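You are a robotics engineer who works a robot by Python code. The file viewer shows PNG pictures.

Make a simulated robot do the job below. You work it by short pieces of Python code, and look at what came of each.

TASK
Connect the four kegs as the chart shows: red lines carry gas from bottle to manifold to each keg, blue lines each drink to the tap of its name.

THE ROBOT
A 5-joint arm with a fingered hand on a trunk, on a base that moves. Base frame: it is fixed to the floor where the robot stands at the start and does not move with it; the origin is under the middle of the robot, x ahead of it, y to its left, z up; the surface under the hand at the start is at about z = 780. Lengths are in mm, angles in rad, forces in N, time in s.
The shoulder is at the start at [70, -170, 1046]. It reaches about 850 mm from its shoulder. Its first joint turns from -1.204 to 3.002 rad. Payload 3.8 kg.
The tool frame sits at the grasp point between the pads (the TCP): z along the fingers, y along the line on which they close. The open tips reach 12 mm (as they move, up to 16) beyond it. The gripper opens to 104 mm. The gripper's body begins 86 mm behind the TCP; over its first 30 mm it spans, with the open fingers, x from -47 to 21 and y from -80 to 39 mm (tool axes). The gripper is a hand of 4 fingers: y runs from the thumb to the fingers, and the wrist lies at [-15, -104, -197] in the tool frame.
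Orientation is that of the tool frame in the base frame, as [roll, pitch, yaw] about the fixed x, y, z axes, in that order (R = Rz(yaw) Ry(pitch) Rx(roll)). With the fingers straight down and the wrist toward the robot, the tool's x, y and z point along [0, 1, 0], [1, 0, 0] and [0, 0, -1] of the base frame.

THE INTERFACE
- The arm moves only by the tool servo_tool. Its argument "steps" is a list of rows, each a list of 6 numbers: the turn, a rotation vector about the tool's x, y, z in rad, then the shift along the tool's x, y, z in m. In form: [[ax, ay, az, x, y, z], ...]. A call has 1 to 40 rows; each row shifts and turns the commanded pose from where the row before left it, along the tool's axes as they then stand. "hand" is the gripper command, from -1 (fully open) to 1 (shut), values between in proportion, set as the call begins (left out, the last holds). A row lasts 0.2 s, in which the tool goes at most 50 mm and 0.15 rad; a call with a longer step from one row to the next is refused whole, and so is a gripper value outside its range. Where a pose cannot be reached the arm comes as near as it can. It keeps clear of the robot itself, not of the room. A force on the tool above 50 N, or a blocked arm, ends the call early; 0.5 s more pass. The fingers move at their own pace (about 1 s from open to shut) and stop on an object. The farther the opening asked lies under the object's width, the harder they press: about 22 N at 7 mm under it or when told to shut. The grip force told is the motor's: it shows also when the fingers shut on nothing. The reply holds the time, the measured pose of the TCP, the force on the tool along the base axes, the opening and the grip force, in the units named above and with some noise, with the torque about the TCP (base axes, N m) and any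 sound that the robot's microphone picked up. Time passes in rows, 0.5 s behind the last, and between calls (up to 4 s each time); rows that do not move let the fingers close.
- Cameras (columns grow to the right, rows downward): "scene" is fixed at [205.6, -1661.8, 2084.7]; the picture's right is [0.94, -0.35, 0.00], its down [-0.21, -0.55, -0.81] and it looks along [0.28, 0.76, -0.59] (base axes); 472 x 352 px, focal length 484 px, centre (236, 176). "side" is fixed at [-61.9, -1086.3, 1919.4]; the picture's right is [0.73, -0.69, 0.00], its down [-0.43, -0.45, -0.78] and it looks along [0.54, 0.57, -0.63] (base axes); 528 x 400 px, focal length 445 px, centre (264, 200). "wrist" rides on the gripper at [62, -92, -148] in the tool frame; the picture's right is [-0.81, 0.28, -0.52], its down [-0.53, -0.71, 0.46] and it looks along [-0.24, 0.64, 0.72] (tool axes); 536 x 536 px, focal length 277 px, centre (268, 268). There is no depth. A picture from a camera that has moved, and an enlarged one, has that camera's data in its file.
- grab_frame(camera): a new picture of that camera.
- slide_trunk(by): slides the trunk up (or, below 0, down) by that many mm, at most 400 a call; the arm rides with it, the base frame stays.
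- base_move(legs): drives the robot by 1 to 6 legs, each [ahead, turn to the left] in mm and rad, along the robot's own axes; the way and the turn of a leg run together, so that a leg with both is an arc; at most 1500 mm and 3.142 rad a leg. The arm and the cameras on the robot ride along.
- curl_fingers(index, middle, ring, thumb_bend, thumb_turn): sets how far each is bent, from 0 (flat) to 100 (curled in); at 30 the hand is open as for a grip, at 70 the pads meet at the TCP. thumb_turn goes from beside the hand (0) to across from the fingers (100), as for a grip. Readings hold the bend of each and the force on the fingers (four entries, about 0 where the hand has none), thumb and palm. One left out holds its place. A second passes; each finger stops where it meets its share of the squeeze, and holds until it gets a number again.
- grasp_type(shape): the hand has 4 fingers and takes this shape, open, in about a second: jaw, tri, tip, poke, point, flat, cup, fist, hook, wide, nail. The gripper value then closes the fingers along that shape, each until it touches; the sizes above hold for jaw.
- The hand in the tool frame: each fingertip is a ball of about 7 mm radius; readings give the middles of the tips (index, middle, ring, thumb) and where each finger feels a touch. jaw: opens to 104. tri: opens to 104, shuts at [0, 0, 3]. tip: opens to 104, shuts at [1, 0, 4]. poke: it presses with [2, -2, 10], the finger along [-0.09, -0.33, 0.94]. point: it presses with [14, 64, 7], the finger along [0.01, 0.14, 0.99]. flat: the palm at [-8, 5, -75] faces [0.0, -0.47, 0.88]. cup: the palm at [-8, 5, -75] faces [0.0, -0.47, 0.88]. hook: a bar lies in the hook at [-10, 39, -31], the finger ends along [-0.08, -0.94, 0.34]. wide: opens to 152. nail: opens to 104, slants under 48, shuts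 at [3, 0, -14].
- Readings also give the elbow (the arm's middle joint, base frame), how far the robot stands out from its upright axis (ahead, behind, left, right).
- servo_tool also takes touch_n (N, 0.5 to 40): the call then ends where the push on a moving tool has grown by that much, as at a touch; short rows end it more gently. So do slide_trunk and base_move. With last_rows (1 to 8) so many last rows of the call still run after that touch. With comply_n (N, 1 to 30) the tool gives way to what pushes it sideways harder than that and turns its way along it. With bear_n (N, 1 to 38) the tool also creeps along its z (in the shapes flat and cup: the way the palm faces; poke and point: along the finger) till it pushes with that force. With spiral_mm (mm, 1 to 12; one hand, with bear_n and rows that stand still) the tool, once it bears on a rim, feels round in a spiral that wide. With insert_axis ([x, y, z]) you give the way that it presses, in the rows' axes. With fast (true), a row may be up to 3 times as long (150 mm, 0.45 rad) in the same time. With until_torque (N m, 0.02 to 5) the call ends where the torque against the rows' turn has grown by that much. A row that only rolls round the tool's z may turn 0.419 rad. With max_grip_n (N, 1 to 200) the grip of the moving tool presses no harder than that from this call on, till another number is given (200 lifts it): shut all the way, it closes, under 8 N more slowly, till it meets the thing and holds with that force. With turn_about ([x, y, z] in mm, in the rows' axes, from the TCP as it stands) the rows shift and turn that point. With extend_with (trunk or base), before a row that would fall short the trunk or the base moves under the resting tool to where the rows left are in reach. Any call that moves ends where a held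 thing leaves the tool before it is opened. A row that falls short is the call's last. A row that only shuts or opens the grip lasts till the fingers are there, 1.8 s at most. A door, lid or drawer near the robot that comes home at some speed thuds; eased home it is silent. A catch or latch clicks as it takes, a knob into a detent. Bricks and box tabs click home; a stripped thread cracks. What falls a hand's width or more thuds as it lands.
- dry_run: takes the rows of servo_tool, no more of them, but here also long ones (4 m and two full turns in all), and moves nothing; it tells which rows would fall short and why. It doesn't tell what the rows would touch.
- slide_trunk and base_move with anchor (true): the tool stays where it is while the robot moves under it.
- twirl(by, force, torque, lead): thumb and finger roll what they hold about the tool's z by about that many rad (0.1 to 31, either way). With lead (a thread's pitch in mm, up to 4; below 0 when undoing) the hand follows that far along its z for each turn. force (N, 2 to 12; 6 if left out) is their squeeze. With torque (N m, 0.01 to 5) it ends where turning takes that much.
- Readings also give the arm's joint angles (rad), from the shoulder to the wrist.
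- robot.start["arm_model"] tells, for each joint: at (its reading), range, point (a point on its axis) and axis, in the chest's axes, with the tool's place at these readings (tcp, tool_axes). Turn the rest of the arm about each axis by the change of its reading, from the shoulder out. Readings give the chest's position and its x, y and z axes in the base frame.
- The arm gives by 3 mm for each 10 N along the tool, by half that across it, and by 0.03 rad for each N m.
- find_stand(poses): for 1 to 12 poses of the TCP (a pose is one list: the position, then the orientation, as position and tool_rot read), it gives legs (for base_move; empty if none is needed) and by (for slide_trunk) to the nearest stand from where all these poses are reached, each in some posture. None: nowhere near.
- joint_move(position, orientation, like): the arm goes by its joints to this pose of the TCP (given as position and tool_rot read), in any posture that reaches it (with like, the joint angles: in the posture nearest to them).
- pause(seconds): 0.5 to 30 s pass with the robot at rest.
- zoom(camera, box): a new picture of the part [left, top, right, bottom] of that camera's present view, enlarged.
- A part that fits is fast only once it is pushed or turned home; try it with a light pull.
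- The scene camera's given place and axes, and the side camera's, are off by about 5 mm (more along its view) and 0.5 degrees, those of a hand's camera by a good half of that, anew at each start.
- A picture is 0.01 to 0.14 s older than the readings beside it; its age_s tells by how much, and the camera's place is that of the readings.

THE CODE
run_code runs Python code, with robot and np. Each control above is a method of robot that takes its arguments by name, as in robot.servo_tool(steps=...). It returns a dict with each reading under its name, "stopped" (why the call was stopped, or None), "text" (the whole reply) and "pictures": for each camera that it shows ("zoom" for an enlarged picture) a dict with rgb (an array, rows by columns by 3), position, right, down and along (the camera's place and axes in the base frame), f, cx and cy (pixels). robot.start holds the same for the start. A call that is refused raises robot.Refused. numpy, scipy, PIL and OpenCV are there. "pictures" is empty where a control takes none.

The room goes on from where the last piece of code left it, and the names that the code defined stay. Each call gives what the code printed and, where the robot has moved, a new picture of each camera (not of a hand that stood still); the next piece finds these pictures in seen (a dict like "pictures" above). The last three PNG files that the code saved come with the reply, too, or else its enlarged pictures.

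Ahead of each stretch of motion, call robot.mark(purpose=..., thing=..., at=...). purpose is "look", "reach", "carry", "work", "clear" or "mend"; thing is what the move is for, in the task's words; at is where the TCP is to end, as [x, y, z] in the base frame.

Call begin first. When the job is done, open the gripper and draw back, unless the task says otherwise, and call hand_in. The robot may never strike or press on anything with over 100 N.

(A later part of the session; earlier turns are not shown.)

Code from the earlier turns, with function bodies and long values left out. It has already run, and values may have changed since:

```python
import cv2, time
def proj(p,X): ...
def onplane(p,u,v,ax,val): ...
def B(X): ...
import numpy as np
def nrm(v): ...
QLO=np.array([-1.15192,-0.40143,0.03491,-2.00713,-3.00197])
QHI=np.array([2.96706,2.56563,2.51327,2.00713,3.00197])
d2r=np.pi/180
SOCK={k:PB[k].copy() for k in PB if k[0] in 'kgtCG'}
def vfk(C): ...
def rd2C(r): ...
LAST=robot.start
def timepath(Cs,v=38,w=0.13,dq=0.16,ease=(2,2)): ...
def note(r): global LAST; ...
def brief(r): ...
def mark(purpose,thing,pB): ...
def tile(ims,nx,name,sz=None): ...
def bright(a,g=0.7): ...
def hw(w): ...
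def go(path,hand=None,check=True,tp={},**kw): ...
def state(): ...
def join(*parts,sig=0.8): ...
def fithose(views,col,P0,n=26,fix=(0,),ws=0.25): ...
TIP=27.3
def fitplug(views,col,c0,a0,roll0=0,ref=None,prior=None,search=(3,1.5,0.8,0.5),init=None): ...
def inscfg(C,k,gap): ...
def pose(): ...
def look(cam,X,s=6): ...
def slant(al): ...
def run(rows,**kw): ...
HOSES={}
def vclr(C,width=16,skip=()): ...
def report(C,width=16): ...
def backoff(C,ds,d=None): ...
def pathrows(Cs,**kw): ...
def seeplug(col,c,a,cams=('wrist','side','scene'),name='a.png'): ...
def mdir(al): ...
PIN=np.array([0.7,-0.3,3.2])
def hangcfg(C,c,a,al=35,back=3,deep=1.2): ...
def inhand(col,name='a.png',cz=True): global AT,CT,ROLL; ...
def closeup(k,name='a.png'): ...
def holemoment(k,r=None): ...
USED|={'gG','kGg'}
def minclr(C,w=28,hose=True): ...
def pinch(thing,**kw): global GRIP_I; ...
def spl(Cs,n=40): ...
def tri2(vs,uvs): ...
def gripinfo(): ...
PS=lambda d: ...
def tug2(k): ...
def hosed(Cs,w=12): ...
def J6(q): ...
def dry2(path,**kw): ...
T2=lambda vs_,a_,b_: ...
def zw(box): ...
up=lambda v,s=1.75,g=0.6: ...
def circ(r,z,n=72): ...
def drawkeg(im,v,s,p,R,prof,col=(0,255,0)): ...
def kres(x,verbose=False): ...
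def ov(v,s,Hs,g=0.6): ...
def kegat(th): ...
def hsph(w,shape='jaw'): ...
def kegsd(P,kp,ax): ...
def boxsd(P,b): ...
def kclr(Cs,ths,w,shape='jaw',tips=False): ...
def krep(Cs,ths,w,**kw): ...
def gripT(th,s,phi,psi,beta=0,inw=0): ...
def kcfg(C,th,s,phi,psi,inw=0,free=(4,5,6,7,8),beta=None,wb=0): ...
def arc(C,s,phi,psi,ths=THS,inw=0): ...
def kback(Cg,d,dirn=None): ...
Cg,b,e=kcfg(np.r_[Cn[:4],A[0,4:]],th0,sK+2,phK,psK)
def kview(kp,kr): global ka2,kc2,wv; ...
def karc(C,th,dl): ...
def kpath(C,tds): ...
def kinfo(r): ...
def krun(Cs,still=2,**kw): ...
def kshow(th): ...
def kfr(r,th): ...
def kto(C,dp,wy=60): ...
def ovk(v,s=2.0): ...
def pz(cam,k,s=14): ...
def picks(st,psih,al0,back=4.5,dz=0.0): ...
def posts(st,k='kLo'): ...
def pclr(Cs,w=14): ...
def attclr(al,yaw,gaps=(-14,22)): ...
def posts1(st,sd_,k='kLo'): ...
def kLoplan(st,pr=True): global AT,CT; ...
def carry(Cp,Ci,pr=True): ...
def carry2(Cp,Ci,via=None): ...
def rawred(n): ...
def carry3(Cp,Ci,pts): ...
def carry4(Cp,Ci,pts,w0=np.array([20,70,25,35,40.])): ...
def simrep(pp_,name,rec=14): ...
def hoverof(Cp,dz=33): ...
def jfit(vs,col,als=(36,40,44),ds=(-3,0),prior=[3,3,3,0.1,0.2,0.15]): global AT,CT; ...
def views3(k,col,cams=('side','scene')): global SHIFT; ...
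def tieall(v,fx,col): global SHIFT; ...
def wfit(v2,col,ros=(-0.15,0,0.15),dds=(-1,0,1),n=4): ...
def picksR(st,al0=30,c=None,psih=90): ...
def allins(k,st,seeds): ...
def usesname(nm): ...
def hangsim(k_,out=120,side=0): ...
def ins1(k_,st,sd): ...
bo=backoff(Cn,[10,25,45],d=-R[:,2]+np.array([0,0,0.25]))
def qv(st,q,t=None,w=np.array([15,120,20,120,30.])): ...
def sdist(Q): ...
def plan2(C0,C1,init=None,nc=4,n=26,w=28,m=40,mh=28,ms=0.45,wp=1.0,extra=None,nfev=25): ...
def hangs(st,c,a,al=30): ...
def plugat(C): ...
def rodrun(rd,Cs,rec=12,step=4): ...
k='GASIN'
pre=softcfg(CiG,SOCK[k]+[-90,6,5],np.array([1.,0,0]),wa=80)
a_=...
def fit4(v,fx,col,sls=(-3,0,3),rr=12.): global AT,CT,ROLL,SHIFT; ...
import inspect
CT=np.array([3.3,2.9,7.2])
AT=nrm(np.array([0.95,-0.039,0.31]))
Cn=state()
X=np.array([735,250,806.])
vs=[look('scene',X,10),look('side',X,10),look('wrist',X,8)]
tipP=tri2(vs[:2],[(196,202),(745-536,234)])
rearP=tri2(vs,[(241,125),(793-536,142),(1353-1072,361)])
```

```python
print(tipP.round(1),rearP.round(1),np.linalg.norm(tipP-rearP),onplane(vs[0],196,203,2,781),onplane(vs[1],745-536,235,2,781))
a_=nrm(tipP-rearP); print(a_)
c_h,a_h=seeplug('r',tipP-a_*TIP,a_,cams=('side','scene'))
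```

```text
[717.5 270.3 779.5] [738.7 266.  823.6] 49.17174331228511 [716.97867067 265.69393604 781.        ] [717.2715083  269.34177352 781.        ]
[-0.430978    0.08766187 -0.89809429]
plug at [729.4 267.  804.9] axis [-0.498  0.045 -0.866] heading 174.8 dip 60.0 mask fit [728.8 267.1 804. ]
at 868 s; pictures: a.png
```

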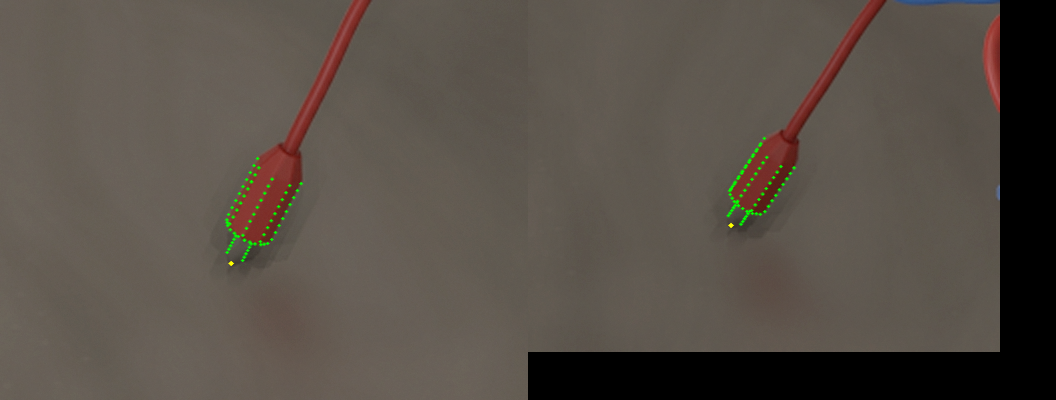

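```python
Xm=np.array([830,260,950.])
vh=[look('scene',Xm,3),look('side',Xm,3)]
rear0=SOCK['GASIN']-np.array([40,0,0]); rear1=c_h-a_h*22
P0=np.array([rear0,[890,254,1078],[850,256,1040],[810,259,980],[775,262,900],rear1])
PR1=fithose(vh,'r',P0,fix=(0,-1))
print(PR1.round()[::2],np.linalg.norm(np.diff(PR1,axis=0),axis=1).sum())
ims=[]
for v_ in vh:
    im=bright(v_['rgb']).copy()
    for u_ in proj(v_,PR1): cv2.circle(im,(int(u_[0]),int(u_[1])),2,(0,255,0),-1)
    ims.append(im)
tile(ims,2,'a.png')
st=state()[:4]
for al in (20,24,28,32,36):
    o=hangs(st,c_h,a_h,al)
    if o is None: print(al,None); continue
    C=o[0]; p,R=[x[0] for x in vfk(C)[:2]]
    print(al,C[4:].round(2),np.round(o[1:]),'z',R[:,2].round(2),'y',R[:,1].round(2),report(C,28))
```

```text
[[ 924.  253. 1083.]
 [ 898.  261. 1072.]
 [ 878.  265. 1057.]
 [ 858.  264. 1040.]
 [ 842.  260. 1021.]
 [ 829.  256.  998.]
 [ 815.  260.  976.]
 [ 803.  264.  954.]
 [ 794.  262.  929.]
 [ 784.  262.  904.]
 [ 771.  263.  880.]
 [ 758.  264.  858.]
 [ 745.  265.  835.]] 330.4247530206853
20 [-0.14  0.52  1.54 -0.66 -0.32] [ 75. 175.  18.] z [ 0.61 -0.22 -0.76] y [ 0.24  0.97 -0.09] fing 18@0 hand 75@0 arm 151@0 body 208@0 self 175@0 cam 90@0 hose 102@0 jlim 0.92
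24 [-0.08  0.49  1.53 -0.83 -0.28] [ 77. 171.  17.] z [ 0.53 -0.32 -0.79] y [ 0.34  0.93 -0.15] fing 17@0 hand 77@0 arm 163@0 body 208@0 self 171@0 cam 90@0 hose 103@0 jlim 0.90
28 [-0.01  0.48  1.5  -0.97 -0.24] [ 78. 168.  16.] z [ 0.43 -0.4  -0.81] y [ 0.43  0.88 -0.2 ] fing 16@0 hand 78@0 arm 173@0 body 208@0 self 168@0 cam 90@0 hose 104@0 jlim 0.88
32 [ 0.06  0.46  1.46 -1.08 -0.18] [ 78. 166.  15.] z [ 0.33 -0.46 -0.83] y [ 0.51  0.82 -0.25] fing 15@0 hand 78@0 arm 172@0 body 208@0 self 166@0 cam 90@0 hose 106@0 jlim 0.86
36 [ 0.13  0.45  1.4  -1.18 -0.12] [ 78. 165.  14.] z [ 0.22 -0.51 -0.83] y [ 0.59  0.75 -0.3 ] fing 14@0 hand 78@0 arm 165@0 body 208@0 self 165@0 cam 90@0 hose 109@0 jlim 0.83
at 868 s; pictures: a.png
```

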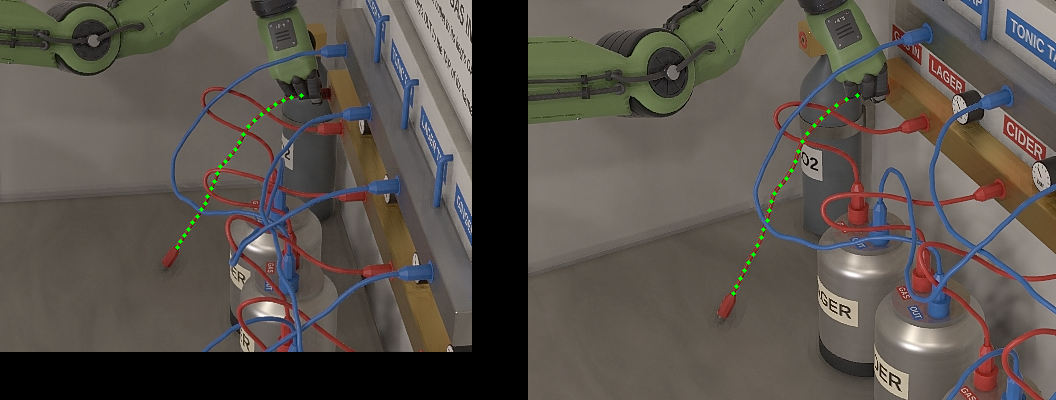

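```python
CTk,ATk=CT.copy(),AT.copy()
for al in (18,22,25,28,31,34,38):
    AT=slant(al); CT=PIN+4.5*AT-0.5*mdir(al)+np.array([0,2.5,0])
    o=ins1('CO2',st,np.array([1.1,0.58,0.75,-1.6,2.4]))
    C,e=inscfg(np.r_[st,1.1,0.58,0.75,-1.6,2.4],'CO2',-16)
    C2,e2=inscfg(C,'CO2',15)
    p,R=[x[0] for x in vfk(C)[:2]]
    print(al,'e %.2f %.2f'%(e,e2),C[4:].round(2),C2[4:].round(2),'z',R[:,2].round(2),'y',R[:,1].round(2),report(np.array([C,C2]),12))
CT,AT=CTk,ATk
print(QLO,QHI)
```

```text
18 e 0.00 0.00 [ 1.21  0.5   0.54 -1.61  2.3 ] [ 1.07  0.48  0.82 -1.79  2.34] z [ 0.31  0.55 -0.78] y [-0.   -0.82 -0.58] fing 8@0 hand 55@0 arm 43@1 body 208@0 self 204@1 cam 90@1 hose 91@0 jlim 0.22
22 e 0.00 0.00 [ 1.12  0.5   0.69 -1.64  2.37] [ 1.01  0.48  0.93 -1.79  2.41] z [ 0.38  0.54 -0.75] y [-0.   -0.81 -0.58] fing 8@0 hand 57@0 arm 44@1 body 208@0 self 201@1 cam 90@1 hose 92@0 jlim 0.21
25 e 0.00 0.00 [ 1.07  0.5   0.78 -1.64  2.43] [ 0.97  0.48  1.   -1.79  2.46] z [ 0.42  0.54 -0.73] y [-0.  -0.8 -0.6] fing 8@0 hand 59@0 arm 46@1 body 208@0 self 198@1 cam 90@1 hose 93@0 jlim 0.22
28 e 0.00 0.00 [ 1.02  0.5   0.86 -1.64  2.48] [ 0.92  0.48  1.07 -1.77  2.52] z [ 0.47  0.54 -0.7 ] y [-0.   -0.79 -0.61] fing 8@0 hand 60@0 arm 48@1 body 208@0 self 196@1 cam 90@1 hose 93@0 jlim 0.23
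31 e 0.00 0.00 [ 0.98  0.5   0.93 -1.64  2.54] [ 0.88  0.48  1.12 -1.76  2.57] z [ 0.52  0.54 -0.66] y [-0.   -0.78 -0.63] fing 8@0 hand 62@0 arm 51@1 body 208@0 self 194@1 cam 90@1 hose 94@0 jlim 0.25
34 e 0.00 0.00 [ 0.93  0.5   1.   -1.62  2.6 ] [ 0.85  0.49  1.18 -1.74  2.63] z [ 0.56  0.54 -0.63] y [-0.   -0.76 -0.65] fing 8@0 hand 64@0 arm 54@1 body 208@0 self 193@1 cam 90@1 hose 96@0 jlim 0.27
38 e 0.00 0.00 [ 0.88  0.5   1.07 -1.6   2.68] [ 0.8   0.49  1.24 -1.7   2.72] z [ 0.62  0.54 -0.57] y [-0.   -0.72 -0.69] fing 7@0 hand 67@0 arm 58@1 body 208@0 self 190@1 cam 90@1 hose 97@0 jlim 0.28
[-1.15192 -0.40143  0.03491 -2.00713 -3.00197] [2.96706 2.56563 2.51327 2.00713 3.00197]
at 868 s; pictures: none, as the robot has not moved
```

```python
HOSES['R1']=PR1.copy()
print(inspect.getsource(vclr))
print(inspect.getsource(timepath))
Cn=state()
bo=backoff(Cn,[10,25,45])
print(report(np.vstack([Cn,bo]),34),hosed(bo,34))
Cg=hangs(st,c_h,a_h,28)[0]
pre=backoff(Cg,[40,70])
print(Cg[4:].round(2),pre[:,4:].round(2),report(pre,34),hosed(pre,34),hosed(Cg,34))
```

```text
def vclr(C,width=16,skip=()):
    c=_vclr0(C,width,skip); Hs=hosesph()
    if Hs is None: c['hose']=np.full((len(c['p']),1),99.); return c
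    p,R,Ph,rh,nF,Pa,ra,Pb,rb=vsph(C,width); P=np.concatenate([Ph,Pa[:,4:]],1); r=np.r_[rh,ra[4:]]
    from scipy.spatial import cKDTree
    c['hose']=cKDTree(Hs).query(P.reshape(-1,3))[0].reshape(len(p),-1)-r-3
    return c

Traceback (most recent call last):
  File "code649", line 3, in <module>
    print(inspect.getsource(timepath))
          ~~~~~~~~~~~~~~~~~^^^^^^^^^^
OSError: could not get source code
at 868 s; pictures: none, as the robot has not moved
```

```python
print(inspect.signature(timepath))
Cn=state()
bo=backoff(Cn,[10,25,45])
print(report(np.vstack([Cn,bo]),34),hosed(bo,34))
Cg=hangs(st,c_h,a_h,28)[0]
pre=backoff(Cg,[40,70])
print(Cg[4:].round(2),pre[:,4:].round(2),report(pre,34),hosed(pre,34),hosed(Cg,34))
for C in np.vstack([Cn,bo]): print(C[4:].round(2),vfk(C)[0][0].round(),report(C,34))
pm,cost=plan2(bo[-1],pre[-1],w=34,mh=35)
print(cost,report(pm,34),hosed(pm,34))
for C in pm[::2]:
    p,R=[x[0] for x in vfk(C)[:2]]; print(p.round(),R[:,2].round(2),C[4:].round(2),'clr %.0f'%minclr(C,34)[0])
```

```text
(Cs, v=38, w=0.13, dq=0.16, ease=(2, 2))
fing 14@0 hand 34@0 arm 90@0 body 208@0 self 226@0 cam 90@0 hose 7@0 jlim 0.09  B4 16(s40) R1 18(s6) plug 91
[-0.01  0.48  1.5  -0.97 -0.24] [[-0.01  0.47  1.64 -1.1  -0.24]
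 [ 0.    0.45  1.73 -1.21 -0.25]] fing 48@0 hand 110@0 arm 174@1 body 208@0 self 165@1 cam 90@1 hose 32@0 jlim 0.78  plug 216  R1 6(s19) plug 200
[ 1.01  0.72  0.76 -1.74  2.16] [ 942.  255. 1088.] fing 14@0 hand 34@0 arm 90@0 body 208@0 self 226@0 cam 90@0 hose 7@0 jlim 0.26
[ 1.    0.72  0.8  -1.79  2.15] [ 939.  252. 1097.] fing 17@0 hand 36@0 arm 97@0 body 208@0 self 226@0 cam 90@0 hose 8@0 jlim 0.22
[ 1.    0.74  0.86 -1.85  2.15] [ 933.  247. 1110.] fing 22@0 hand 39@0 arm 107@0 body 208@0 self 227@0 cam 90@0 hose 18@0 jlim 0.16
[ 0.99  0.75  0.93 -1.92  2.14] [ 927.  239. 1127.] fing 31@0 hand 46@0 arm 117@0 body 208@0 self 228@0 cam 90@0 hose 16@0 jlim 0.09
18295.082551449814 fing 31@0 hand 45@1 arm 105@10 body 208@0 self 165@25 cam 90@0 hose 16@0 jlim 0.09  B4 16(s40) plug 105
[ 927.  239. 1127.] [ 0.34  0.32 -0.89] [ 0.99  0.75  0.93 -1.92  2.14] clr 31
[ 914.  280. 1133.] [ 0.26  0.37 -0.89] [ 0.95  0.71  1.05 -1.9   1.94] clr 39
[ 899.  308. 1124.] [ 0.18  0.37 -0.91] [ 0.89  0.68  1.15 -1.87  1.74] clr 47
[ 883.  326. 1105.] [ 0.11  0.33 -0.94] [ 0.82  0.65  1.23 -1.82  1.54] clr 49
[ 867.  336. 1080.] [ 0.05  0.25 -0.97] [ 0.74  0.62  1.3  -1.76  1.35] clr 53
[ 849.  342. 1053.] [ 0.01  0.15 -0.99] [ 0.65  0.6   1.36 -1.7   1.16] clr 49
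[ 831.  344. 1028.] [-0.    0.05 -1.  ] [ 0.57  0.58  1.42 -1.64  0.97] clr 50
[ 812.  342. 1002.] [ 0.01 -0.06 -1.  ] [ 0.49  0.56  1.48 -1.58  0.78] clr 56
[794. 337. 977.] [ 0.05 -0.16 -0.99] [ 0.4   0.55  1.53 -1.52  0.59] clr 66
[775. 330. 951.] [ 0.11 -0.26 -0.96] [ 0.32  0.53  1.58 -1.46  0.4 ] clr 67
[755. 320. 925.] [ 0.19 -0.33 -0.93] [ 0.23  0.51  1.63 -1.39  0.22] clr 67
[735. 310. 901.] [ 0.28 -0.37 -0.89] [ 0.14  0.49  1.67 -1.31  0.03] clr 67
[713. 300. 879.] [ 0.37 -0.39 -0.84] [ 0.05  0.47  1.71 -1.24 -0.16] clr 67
at 868 s; pictures: none, as the robot has not moved
```

```python
bo=backoff(Cn,[10,25,40])
pre=backoff(Cg,[42,70])
pm,cost=plan2(bo[-1],pre[-1],w=34,mh=35)
path=join(Cn,bo[:-1],pm,pre[0],sig=0.4)
print(len(path),report(path,34),hosed(path,34),minclr(path,34).round())
rows,Ct=pathrows(path); print(len(rows))
print(np.abs(np.diff(Ct[:,4:],axis=0)).max(0).round(2),sdist(path[:,4:]).min())
print(robot.dry_run(steps=[[0.]*6]+rows)['text'])
```

```text
103 fing 14@0 hand 30@50 arm 80@48 body 208@0 self 165@97 cam 90@0 hose -10@29 jlim 0.05  B4 14(s32) R1 -10(s3) plug 80 [14. 17. 20. 23. 27. 30. 32. 32. 30. 29. 29. 29. 30. 31. 32. 33. 32. 31. 31. 30. 27. 25. 22. 20. 19. 19. 15. 11.  8.  5. 12. 14. 12. 14. 18. 24. 27. 31. 36. 41. 44. 42. 39. 36. 34. 33. 33. 32. 31.
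 30. 30. 31. 32. 33. 35. 37. 39. 42. 45. 48. 51. 55. 58. 62. 65. 68. 66. 63. 59. 57. 54. 52. 50. 49. 49. 48. 48. 49. 50. 51. 52. 54. 56. 58. 59. 59. 60. 61. 61. 62. 63. 64. 65. 65. 66. 67. 67. 67.
 67. 65. 60. 54. 48.]
28
[0.05 0.03 0.1  0.11 0.11] 1.2327430029939708
every row is in reach
fingertips at the last pose, as now bent (base frame): [[771.0, 104.0, 839.0], [748.0, 119.0, 898.0], [757.0, 113.0, 914.0], [755.0, 87.0, 844.0]]
at 868 s; pictures: scene, wrist, side
```

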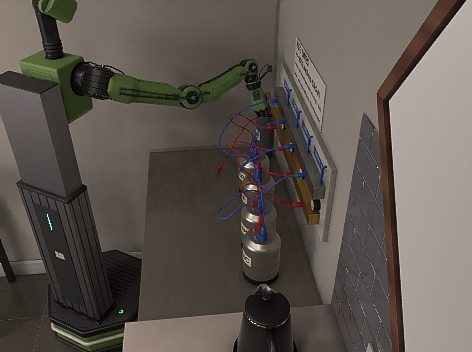

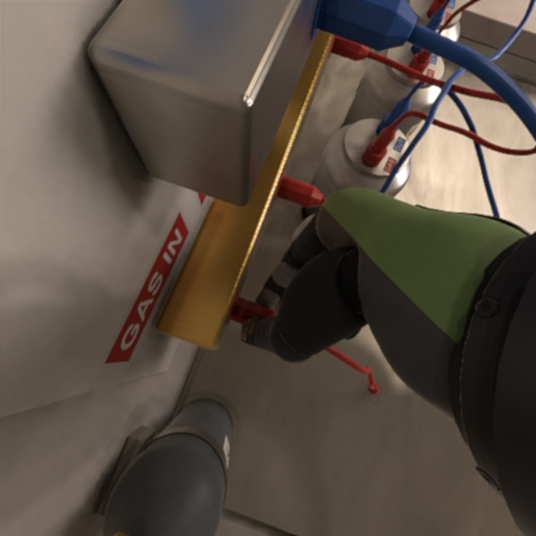

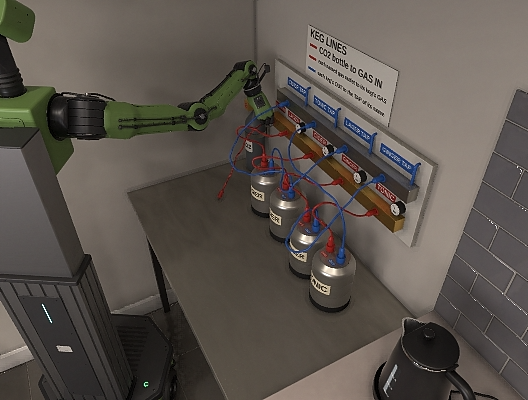

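```python
bo=backoff(Cn,[10,25,44])
init=[np.array([0.95,0.71,1.05,-1.9,1.94]),np.array([0.82,0.65,1.23,-1.82,1.54]),np.array([0.65,0.6,1.36,-1.7,1.16]),np.array([0.49,0.56,1.48,-1.58,0.78]),np.array([0.32,0.53,1.58,-1.46,0.4]),np.array([0.14,0.49,1.67,-1.31,0.03])]
pm,cost=plan2(bo[-1],pre[-1],init=init,w=34,mh=35,n=40)
path=join(Cn,bo[:-1],pm,pre[0],sig=0.4)
print(cost,len(path),report(path,34),hosed(path,34),minclr(path,34).round())
for C in path[::6]:
    p,R=[x[0] for x in vfk(C)[:2]]; print(p.round(),R[:,2].round(2),C[4:].round(2),'clr %.0f'%minclr(C,34)[0])
rows,Ct=pathrows(path); print(len(rows))
```

```text
12081.228101408527 101 fing 14@0 hand 34@0 arm 90@0 body 208@0 self 166@97 cam 90@0 hose 7@0 jlim 0.09  B4 22(s40) R1 15(s12) plug 88 [14. 17. 20. 23. 26. 29. 32. 34. 35. 37. 38. 39. 39. 39. 39. 39. 40. 41. 43. 45. 47. 48. 49. 49. 49. 49. 50. 50. 50. 50. 50. 50. 50. 50. 50. 51. 52. 54. 53. 52. 52. 51. 50. 50. 50. 50. 49. 49. 50.
 50. 50. 51. 51. 52. 53. 54. 55. 56. 57. 58. 59. 60. 62. 63. 64. 66. 67. 69. 70. 72. 72. 71. 70. 69. 68. 68. 67. 67. 67. 67. 68. 68. 69. 70. 69. 68. 67. 67. 66. 66. 66. 66. 66. 67. 67. 67. 67. 64.
 60. 54. 48.]
[ 942.  255. 1088.] [ 0.34  0.36 -0.87] [ 1.01  0.72  0.76 -1.74  2.16] clr 14
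[ 925.  250. 1128.] [ 0.33  0.34 -0.88] [ 0.98  0.74  0.95 -1.91  2.1 ] clr 32
[ 916.  280. 1137.] [ 0.28  0.38 -0.88] [ 0.96  0.71  1.05 -1.91  1.96] clr 39
[ 905.  303. 1134.] [ 0.22  0.39 -0.89] [ 0.92  0.68  1.13 -1.88  1.82] clr 43
[ 893.  320. 1122.] [ 0.16  0.37 -0.91] [ 0.86  0.66  1.19 -1.84  1.67] clr 49
[ 882.  332. 1104.] [ 0.11  0.33 -0.94] [ 0.8   0.64  1.25 -1.8   1.52] clr 50
[ 869.  339. 1083.] [ 0.06  0.27 -0.96] [ 0.74  0.62  1.3  -1.75  1.37] clr 52
[ 856.  343. 1061.] [ 0.03  0.19 -0.98] [ 0.67  0.61  1.34 -1.7   1.22] clr 50
[ 842.  345. 1040.] [ 0.01  0.11 -0.99] [ 0.61  0.59  1.39 -1.65  1.06] clr 50
[ 827.  345. 1020.] [ 0.01  0.02 -1.  ] [ 0.54  0.58  1.44 -1.61  0.91] clr 53
[ 811.  343. 1000.] [ 0.03 -0.07 -1.  ] [ 0.48  0.56  1.49 -1.56  0.75] clr 59
[795. 339. 979.] [ 0.06 -0.16 -0.99] [ 0.41  0.55  1.54 -1.52  0.59] clr 67
[779. 333. 957.] [ 0.11 -0.23 -0.97] [ 0.33  0.53  1.58 -1.46  0.44] clr 70
[763. 325. 935.] [ 0.17 -0.3  -0.94] [ 0.26  0.52  1.62 -1.4   0.28] clr 67
[745. 316. 913.] [ 0.24 -0.35 -0.91] [ 0.18  0.5   1.66 -1.34  0.12] clr 69
[726. 306. 891.] [ 0.32 -0.38 -0.87] [ 0.1   0.48  1.69 -1.28 -0.05] clr 66
[707. 297. 871.] [ 0.4  -0.39 -0.83] [ 0.02  0.46  1.72 -1.21 -0.21] clr 67
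27
at 868 s; pictures: none, as the robot has not moved
```

```python
assert minclr(path[5:],34).min()>25
rows,Ct=pathrows(path); rows=[[0.]*6]+rows
n1=7
mark('clear','the plug in the manifold\'s GAS IN',vfk(Ct[n1-2])[0][0] if len(Ct)>n1 else vfk(path[10])[0][0])
# one flowing call: the mark tells where it ends
mark('reach','the free plug of the red line from GAS IN',vfk(path[-1])[0][0])
r=note(robot.servo_tool(steps=rows,hand=hw(34))); brief(r)
print((rd2C(r)-path[-1])[3:].round(3))
SHIFT=np.zeros(3)
c_h2,a_h2=seeplug('r',c_h,a_h)
```

```text
t 875.4 stop None | p [712.6 284.8 845.4] F [ 0.1 -0.1  0.7] T [0.01, 0.02, -0.03] w 33.7 gf 0.0 | base [117.5 117.3] 57.52 h 1348.2 q [-0.007  0.464  1.646 -1.11  -0.243] | model err [-0.7  0.2  0.4] [-0.001 -0.     0.002]
    {"joints allow a turn about the tool's z of": [0.0, 0.0], 'stops so far': 1}
[ 0.053  0.001 -0.001 -0.003  0.002 -0.002]
plug at [729.4 269.1 802.4] axis [-0.49  0.05 -0.87] heading 174.2 dip 60.5 mask fit [729.4 269.1 802.4]
at 875 s; pictures: scene, wrist, side, a.png
```

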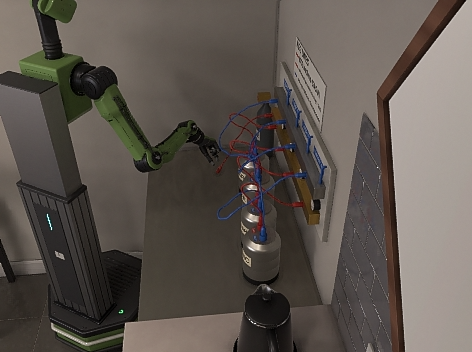

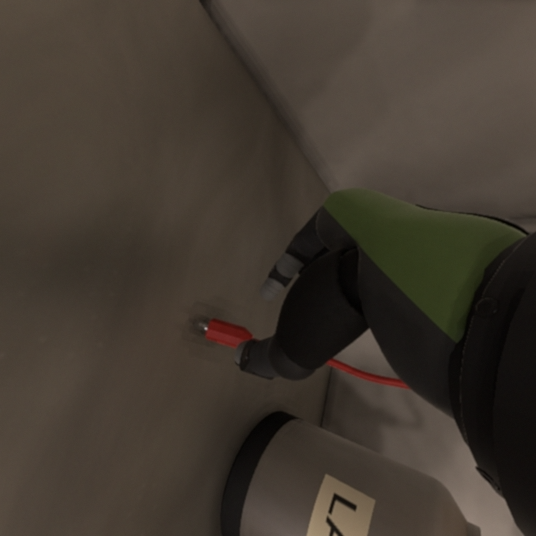

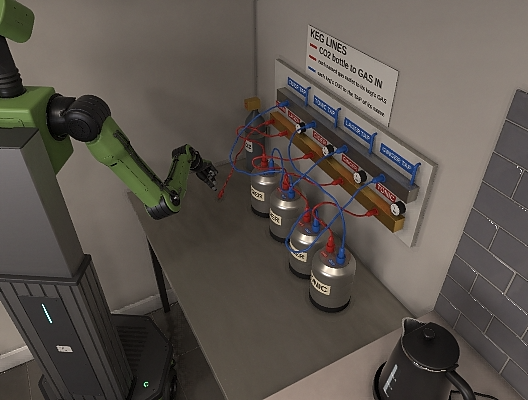

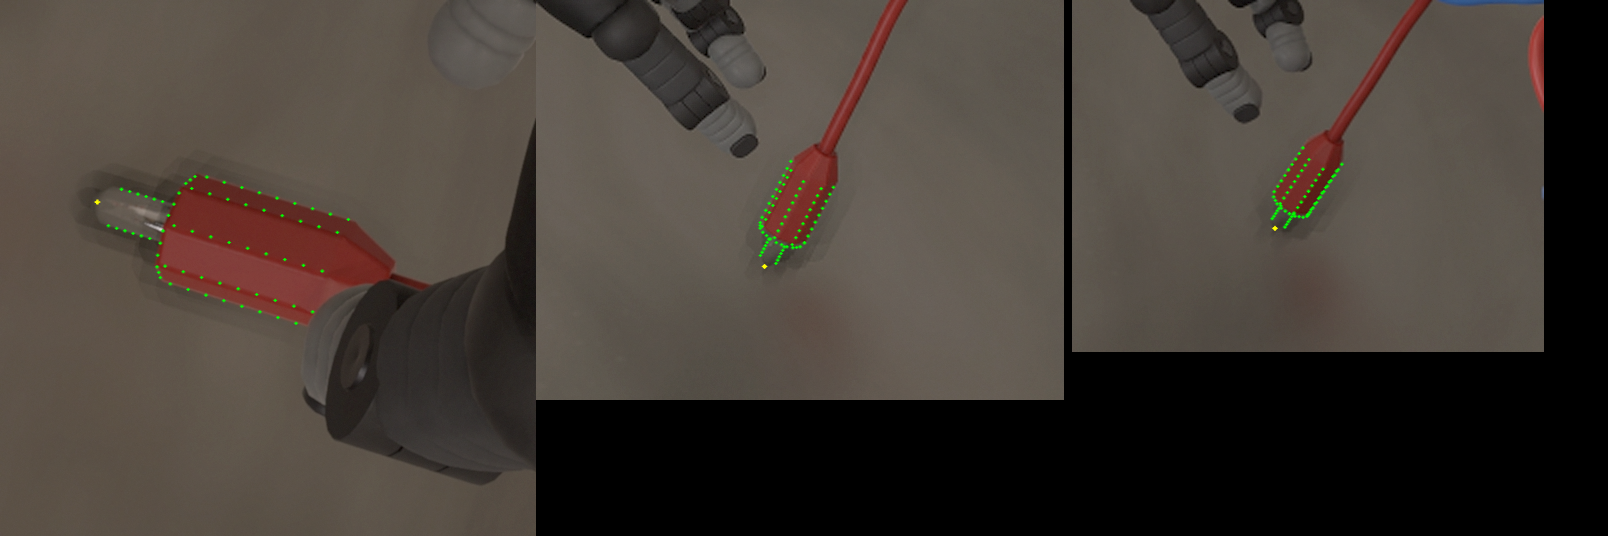

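```python
p,R=pose()
print([k_ for k_ in LAST.keys()])
tipsT=np.array(LAST['fingertips']) if 'fingertips' in LAST else None
print(tipsT)
vs=[look('side',(c_h+p)/2,14),look('scene',(c_h+p)/2,14),look('wrist',c_h,5)]
ims=[]
Pt=np.array([B(t) if np.linalg.norm(t)>300 else p+R@t for t in tipsT])
for v_ in vs:
    im=bright(v_['rgb']).copy()
    for t in Pt:
        u_=proj(v_,t); rr=7*v_['f']/np.linalg.norm(t-v_['position']); cv2.circle(im,(int(u_[0]),int(u_[1])),int(rr),(0,255,0),1)
    ims.append(im)
tile(ims,3,'a.png')
qw=fitplug([vs[2]],'r',c_h2,a_h2,0,ref=R[:,1],search=(1.5,1,0.6),prior=[3,3,3,0.03,0.03,0.3])[0]
print(qw[0].round(1),qw[1].round(3),qw[4]/d2r, R.T@(qw[0]-p), R.T@(c_h2-p), R.T@(c_h-p))
```

```text
['stopped', 'text', 'time_s', 'position', 'tool_rot', 'ft_force', 'ft_torque', 'grip_width', 'gripper_force', 'shape', 'bend', 'finger forces', 'fingertips', 'joint angles', 'elbow', "joints allow a turn about the tool's z of", 'trunk travel left (down, up)', 'robot x, y, heading', 'stands out', 'chest position', 'chest axes', 'stops so far', 'pictures']
[[ -0.3  23.2   3.8]
 [ -8.3  -4.4 -47. ]
 [-25.2  -7.1 -56.6]
 [  0.9 -25.2   3.6]]
[730.6 269.1 801.1] [-0.491  0.048 -0.87 ] -6.07084381403853 [ 5.67930105  2.49535088 49.74433387] [ 5.91327663  1.75620556 48.17759725] [ 4.05024816 -0.60146032 46.88399144]
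at 875 s; pictures: a.png
```

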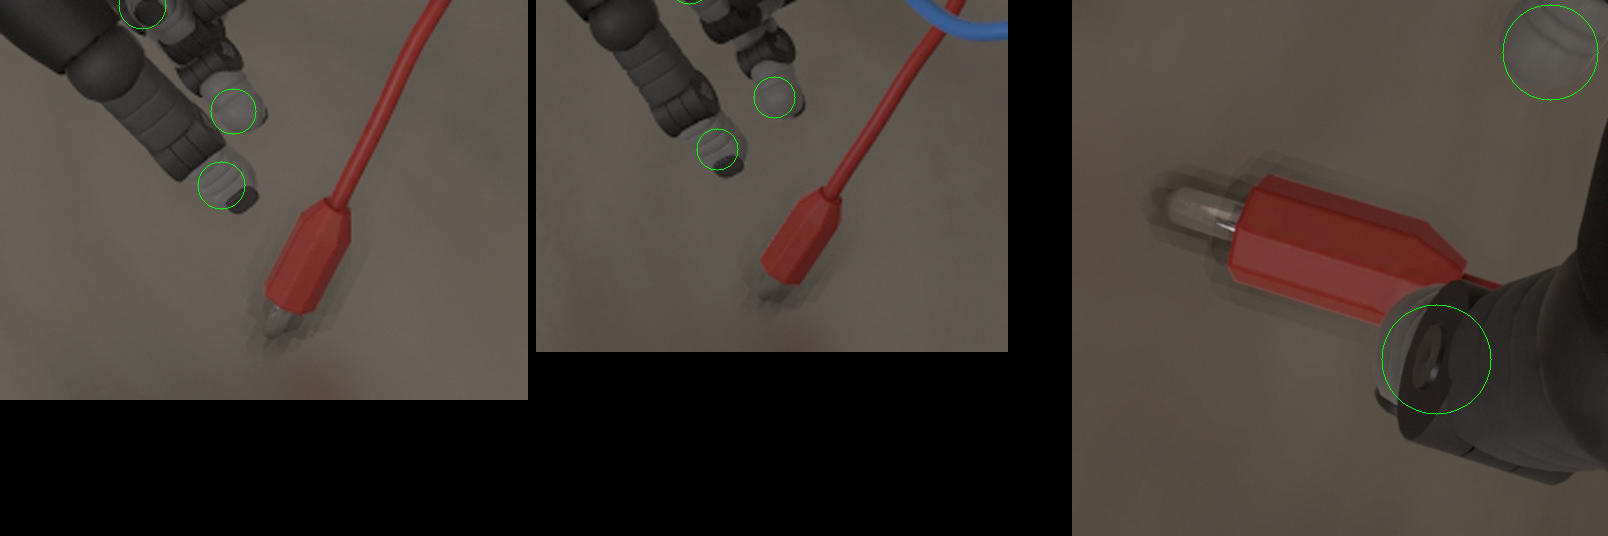

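```python
cg=0.35*c_h+0.65*c_h2; ag=nrm(a_h+a_h2)
Cn=state(); p,R=pose(); pf,Rf=[x[0] for x in vfk(Cn)[:2]]; err=p-pf
Cg,e=hangcfg(Cn,cg-err,ag,al=28,back=4.5,deep=0.5)
mid=backoff(Cg,[10,25])[::-1]
path=spl(np.vstack([Cn,mid,Cg]),16)
print(e,err.round(1),Cg[4:].round(2),report(path,30),hosed(path,30))
assert e<0.05 and np.abs(Cg-Cn)[4:].max()<0.3 and vclr(path,30)['fing'].min()>10
mark('reach','the free plug of the red line from GAS IN',vfk(Cg)[0][0])
r=go(path,hand=hw(30),tp=dict(v=14),touch_n=4)
p,R=pose(); print((R.T@(cg-p)).round(1),(R.T@ag).round(3))
c_h3,a_h3=seeplug('r',cg,ag)
print((R.T@(c_h3-p)).round(1),(R.T@a_h3).round(3))
```

```text
0.00015166104397612513 [-0.1 -0.   0.1] [-0.01  0.47  1.5  -0.95 -0.24] fing 14@15 hand 76@15 arm 170@15 body 208@0 self 166@0 cam 90@0 hose 6@15 jlim 0.87  R1 6(s19) plug 201
t 877.6 stop None | p [732.3 269.1 809.8] F [-0.2  0.4 -0.5] T [-0.01, -0.01, 0.0] w 28.6 gf 0.0 | base [117.5 117.2] 57.52 h 1348.2 q [-0.009  0.475  1.494 -0.944 -0.241] | model err [-0.2  0.2  0.1] [-0.     0.001 -0.002]
    {"joints allow a turn about the tool's z of": [0.0, 0.0], 'stops so far': 1}
   rows 5 miss [ 0.9 -0.2 -0. ] [-0.06 -0.01 -0.07] dq [-0.132  0.001  0.    -0.002  0.001 -0.002]
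[ 5.7 -0.6  4.3] [0.883 0.    0.469]
plug at [730.  268.3 803.8] axis [-0.491  0.05  -0.87 ] heading 174.2 dip 60.4 mask fit [730.3 268.6 803.2]
[ 4.9 -0.5  4.2] [0.883 0.004 0.47 ]
at 878 s; pictures: scene, wrist, side, a.png
```

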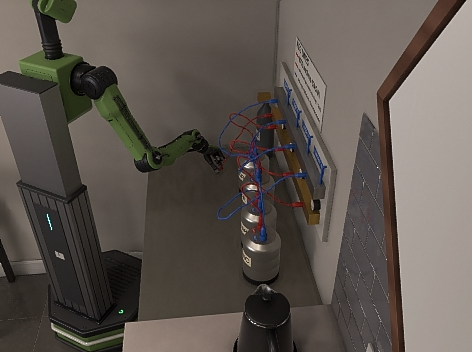

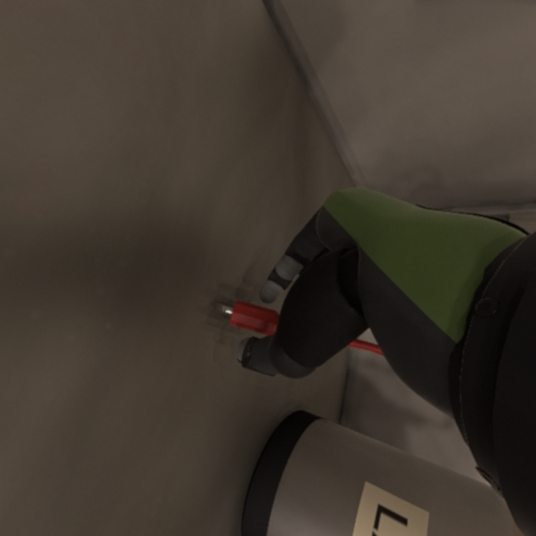

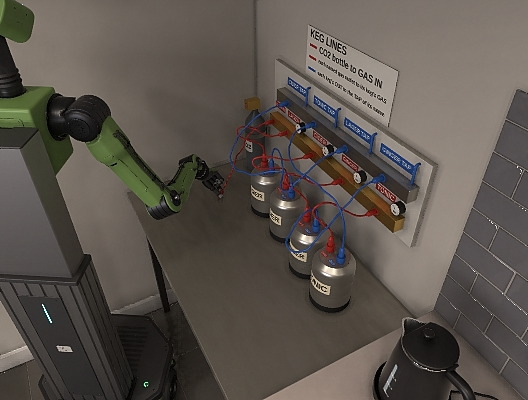

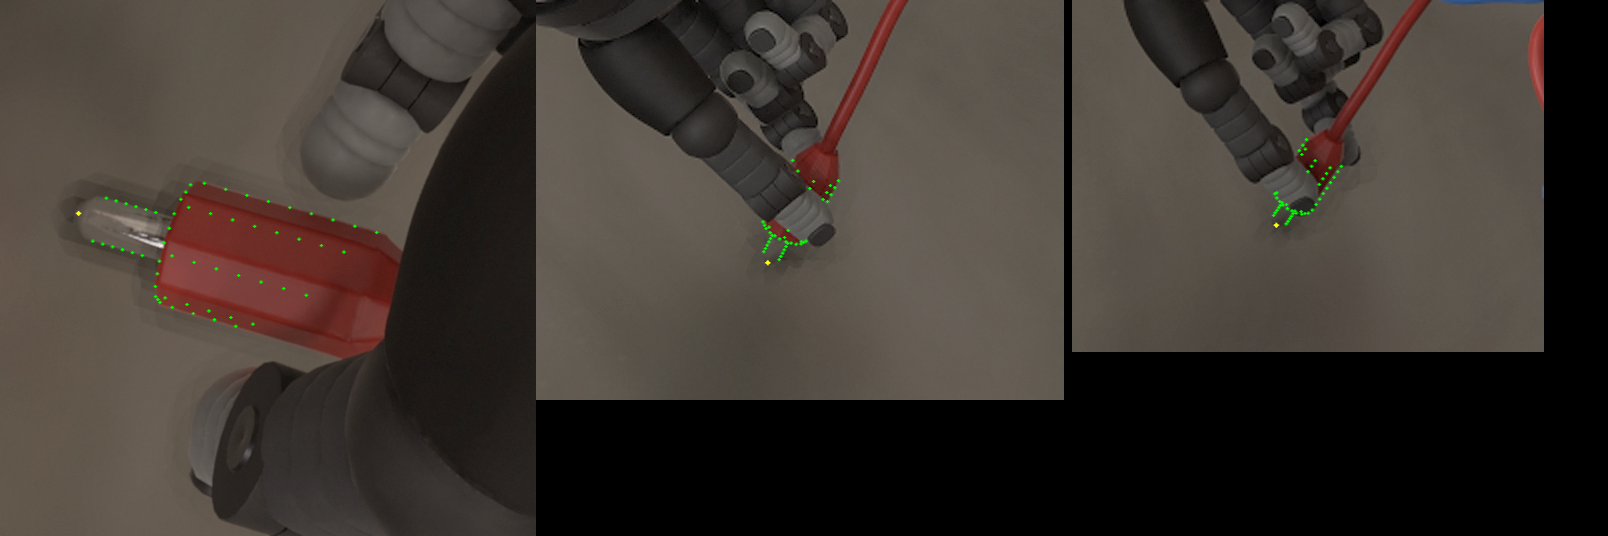

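```python
CT=R.T@(c_h3-p); AT=R.T@a_h3
r=pinch('')
vs,ps,ims=inhand('r',name=None); gripinfo()
p,R=pose(); c_=p+R@CT
tile(ims+[bright(look('side',c_,14)['rgb']),bright(look('scene',c_,14)['rgb'])],3,'a.png')
```

```text
t 879.1 stop None | p [732.5 269.  810. ] F [ 0.5 -0.4  0.4] T [0.05, 0.0, -0.02] w 7.6 gf 10.2 | base [117.5 117.3] 57.52 h 1348.2 q [-0.009  0.475  1.494 -0.944 -0.241] | model err [0.  0.1 0.3] [-0.     0.001 -0.002]
    {'mean force': [0.04, -0.08, -0.09], 'touch': [[2.1, 11.8, -22.0], None, None, None], "joints allow a turn about the tool's z of": [0.0, 0.0], 'stops so far': 1}
in hand [ 4.4 -0.5 -3.8] slant 12.6 yaw 0.5 roll 8 score 0.41 pinch mid -2.6
[ 5.5 -2.3 -6.6] pinch beyond axis 10.7 back 2.5
at 879 s; pictures: scene, wrist, side, a.png
```

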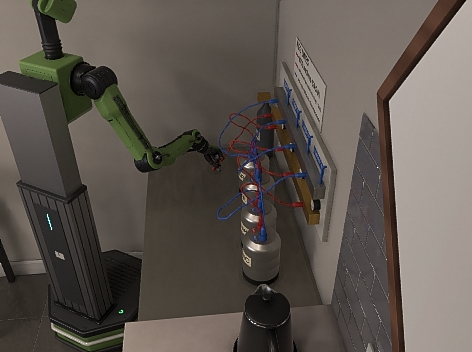

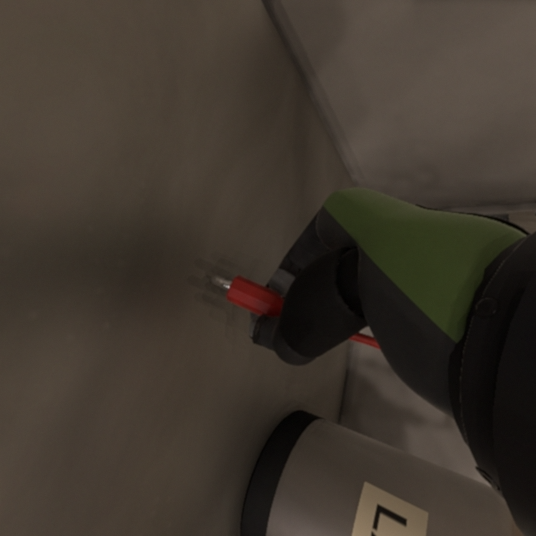

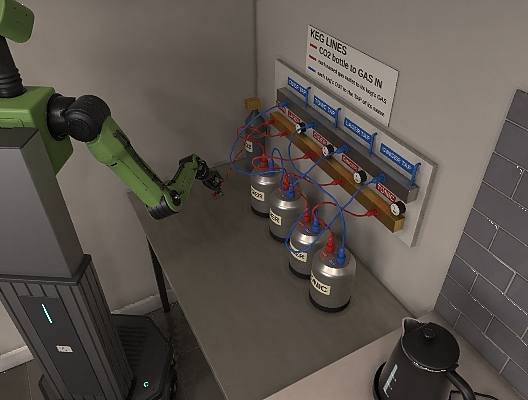

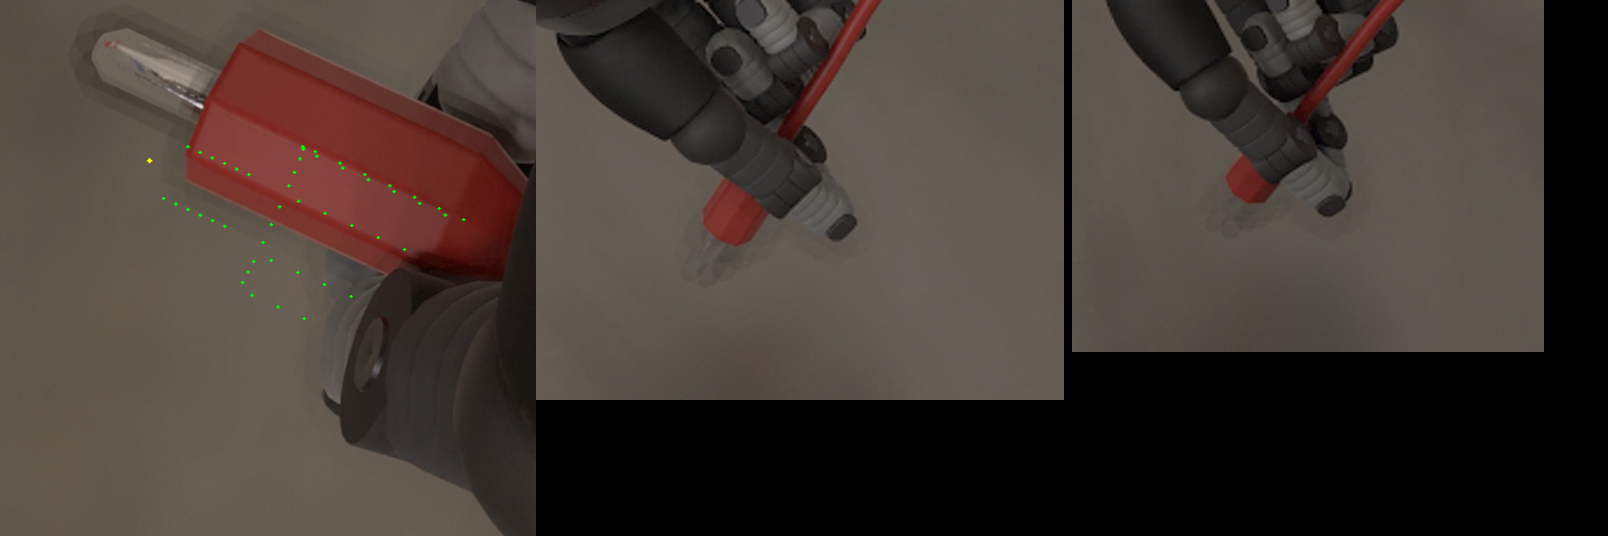

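```python
print(LAST['text'])
p,R=pose()
c0_=p+R@np.array([8,2,-18.])
vs=[look('side',c0_,14),look('scene',c0_,14),look('wrist',c0_,4)]
tile([bright(x['rgb']) for x in vs],3,'b.png')
c_h4,a_h4=seeplug('r',c0_,R@slant(20))
print((R.T@(c_h4-p)).round(1),(R.T@a_h4).round(3),(c_h4+TIP*a_h4).round(1))
```

```text
time_s: 879.1
position: [776.7, 75.6, 810.0]
tool_rot: [-2.909, 0.585, 2.571]
ft_force: [0.4, -0.5, 0.4]
mean force: [0.04, -0.08, -0.09]
ft_torque: [0.05, 0.0, -0.02]
grip_width: 7.6
gripper_force: 10.2
shape: tip
bend: [72.0, 97.0, 99.0, 66.0, 100.0]
finger forces: [0.4, 0.1, 0.1, 0.0, 0.1, 0.0]
fingertips: [[2.5, 2.0, 2.2], [-8.9, -3.6, -52.5], [-25.3, -7.0, -61.6], [-1.4, -7.2, 0.1]]
touch: [[2.1, 11.8, -22.0], -, -, -]
joint angles: [-0.009, 0.475, 0.0, 1.494, 0.0, -0.944, -0.241]
elbow: [436.2, -87.6, 1044.1]
joints allow a turn about the tool's z of: [0.0, 0.0]
trunk travel left (down, up): [-801.0, 139.0]
robot x, y, heading: [143.6, 86.9, 0.751]
stands out: [512.0, 272.0, 309.0, 453.0]
chest position: [143.3, 83.9, 1348.2]
chest axes: [[0.7323, 0.6809, 0.0], [-0.6809, 0.7323, 0.0002], [0.0002, -0.0002, 1.0]]
stops so far: 1
plug at [713.2 279.6 811.9] axis [-0.683  0.162 -0.713] heading 166.6 dip 45.4 mask fit [712.1 278.9 815. ]
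[ 16.8   0.9 -14.1] [ 0.977 -0.008  0.215] [694.6 284.  792.4]
at 879 s; pictures: b.png, a.png
```

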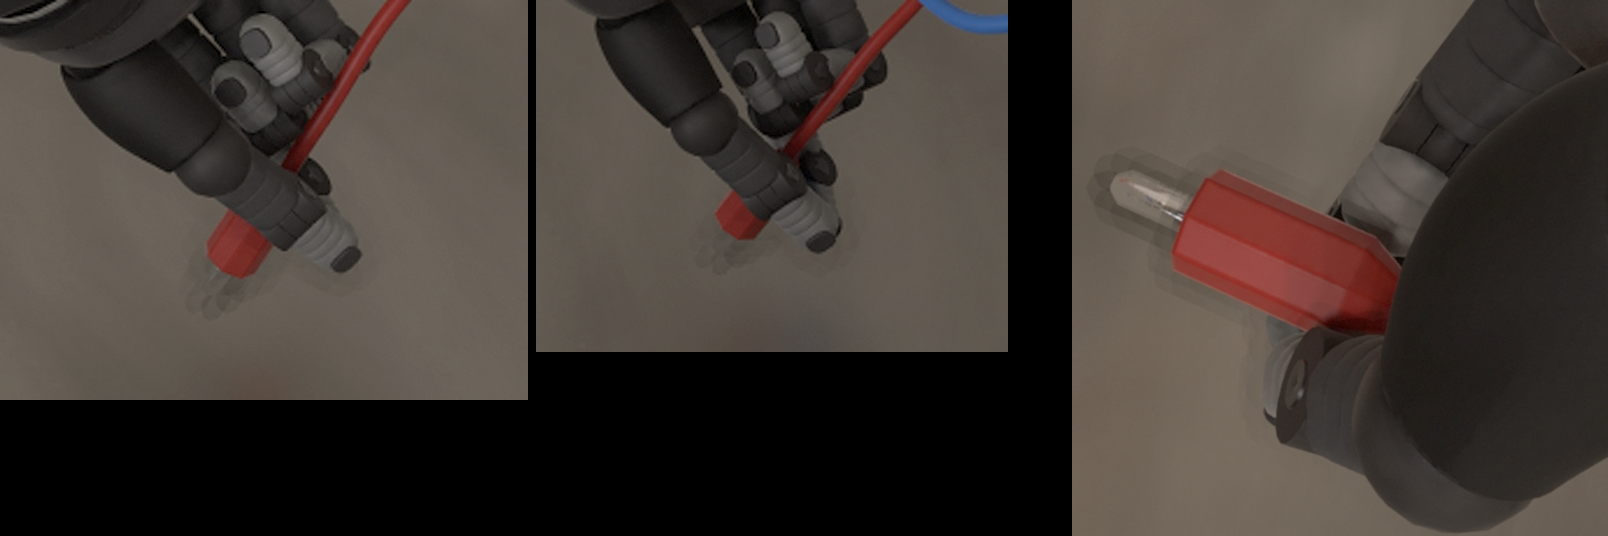

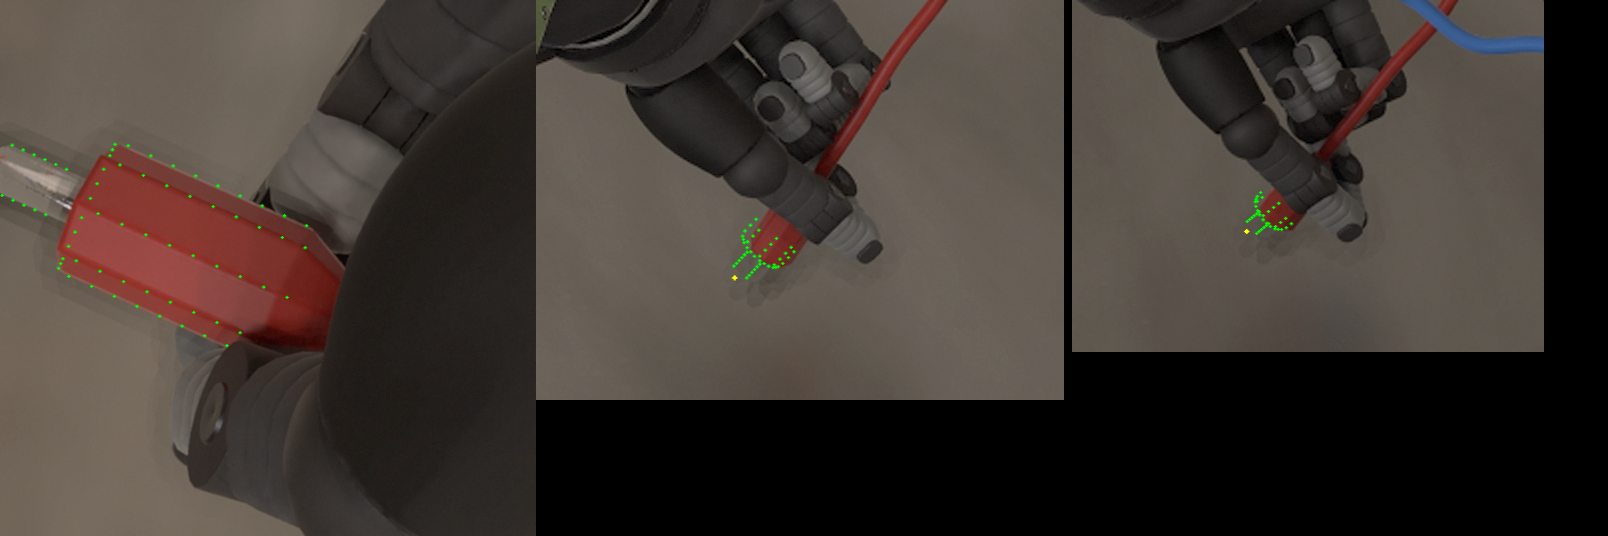

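```python
mark('mend','the free plug of the red line from GAS IN, which slipped out of the pinch',pose()[0])
r=run([[0.]*6]*2,hand=hw(30))
p,R=pose()
vs=[look('side',cg,14),look('scene',cg,14),look('wrist',cg,4)]
tile([bright(x['rgb']) for x in vs],3,'b.png')
```

```text
t 880.7 stop None | p [732.4 269.2 809.9] F [-0.7 -0.4  0.2] T [0.0, 0.01, 0.01] w 30.0 gf 0.0 | base [117.5 117.3] 57.52 h 1348.2 q [-0.009  0.475  1.494 -0.944 -0.241] | model err [-0.1  0.3  0.2] [-0.     0.001 -0.002]
    {'mean force': [0.07, 0.1, -0.06], "joints allow a turn about the tool's z of": [0.0, 0.0], 'stops so far': 1}
at 881 s; pictures: scene, wrist, side, b.png
```

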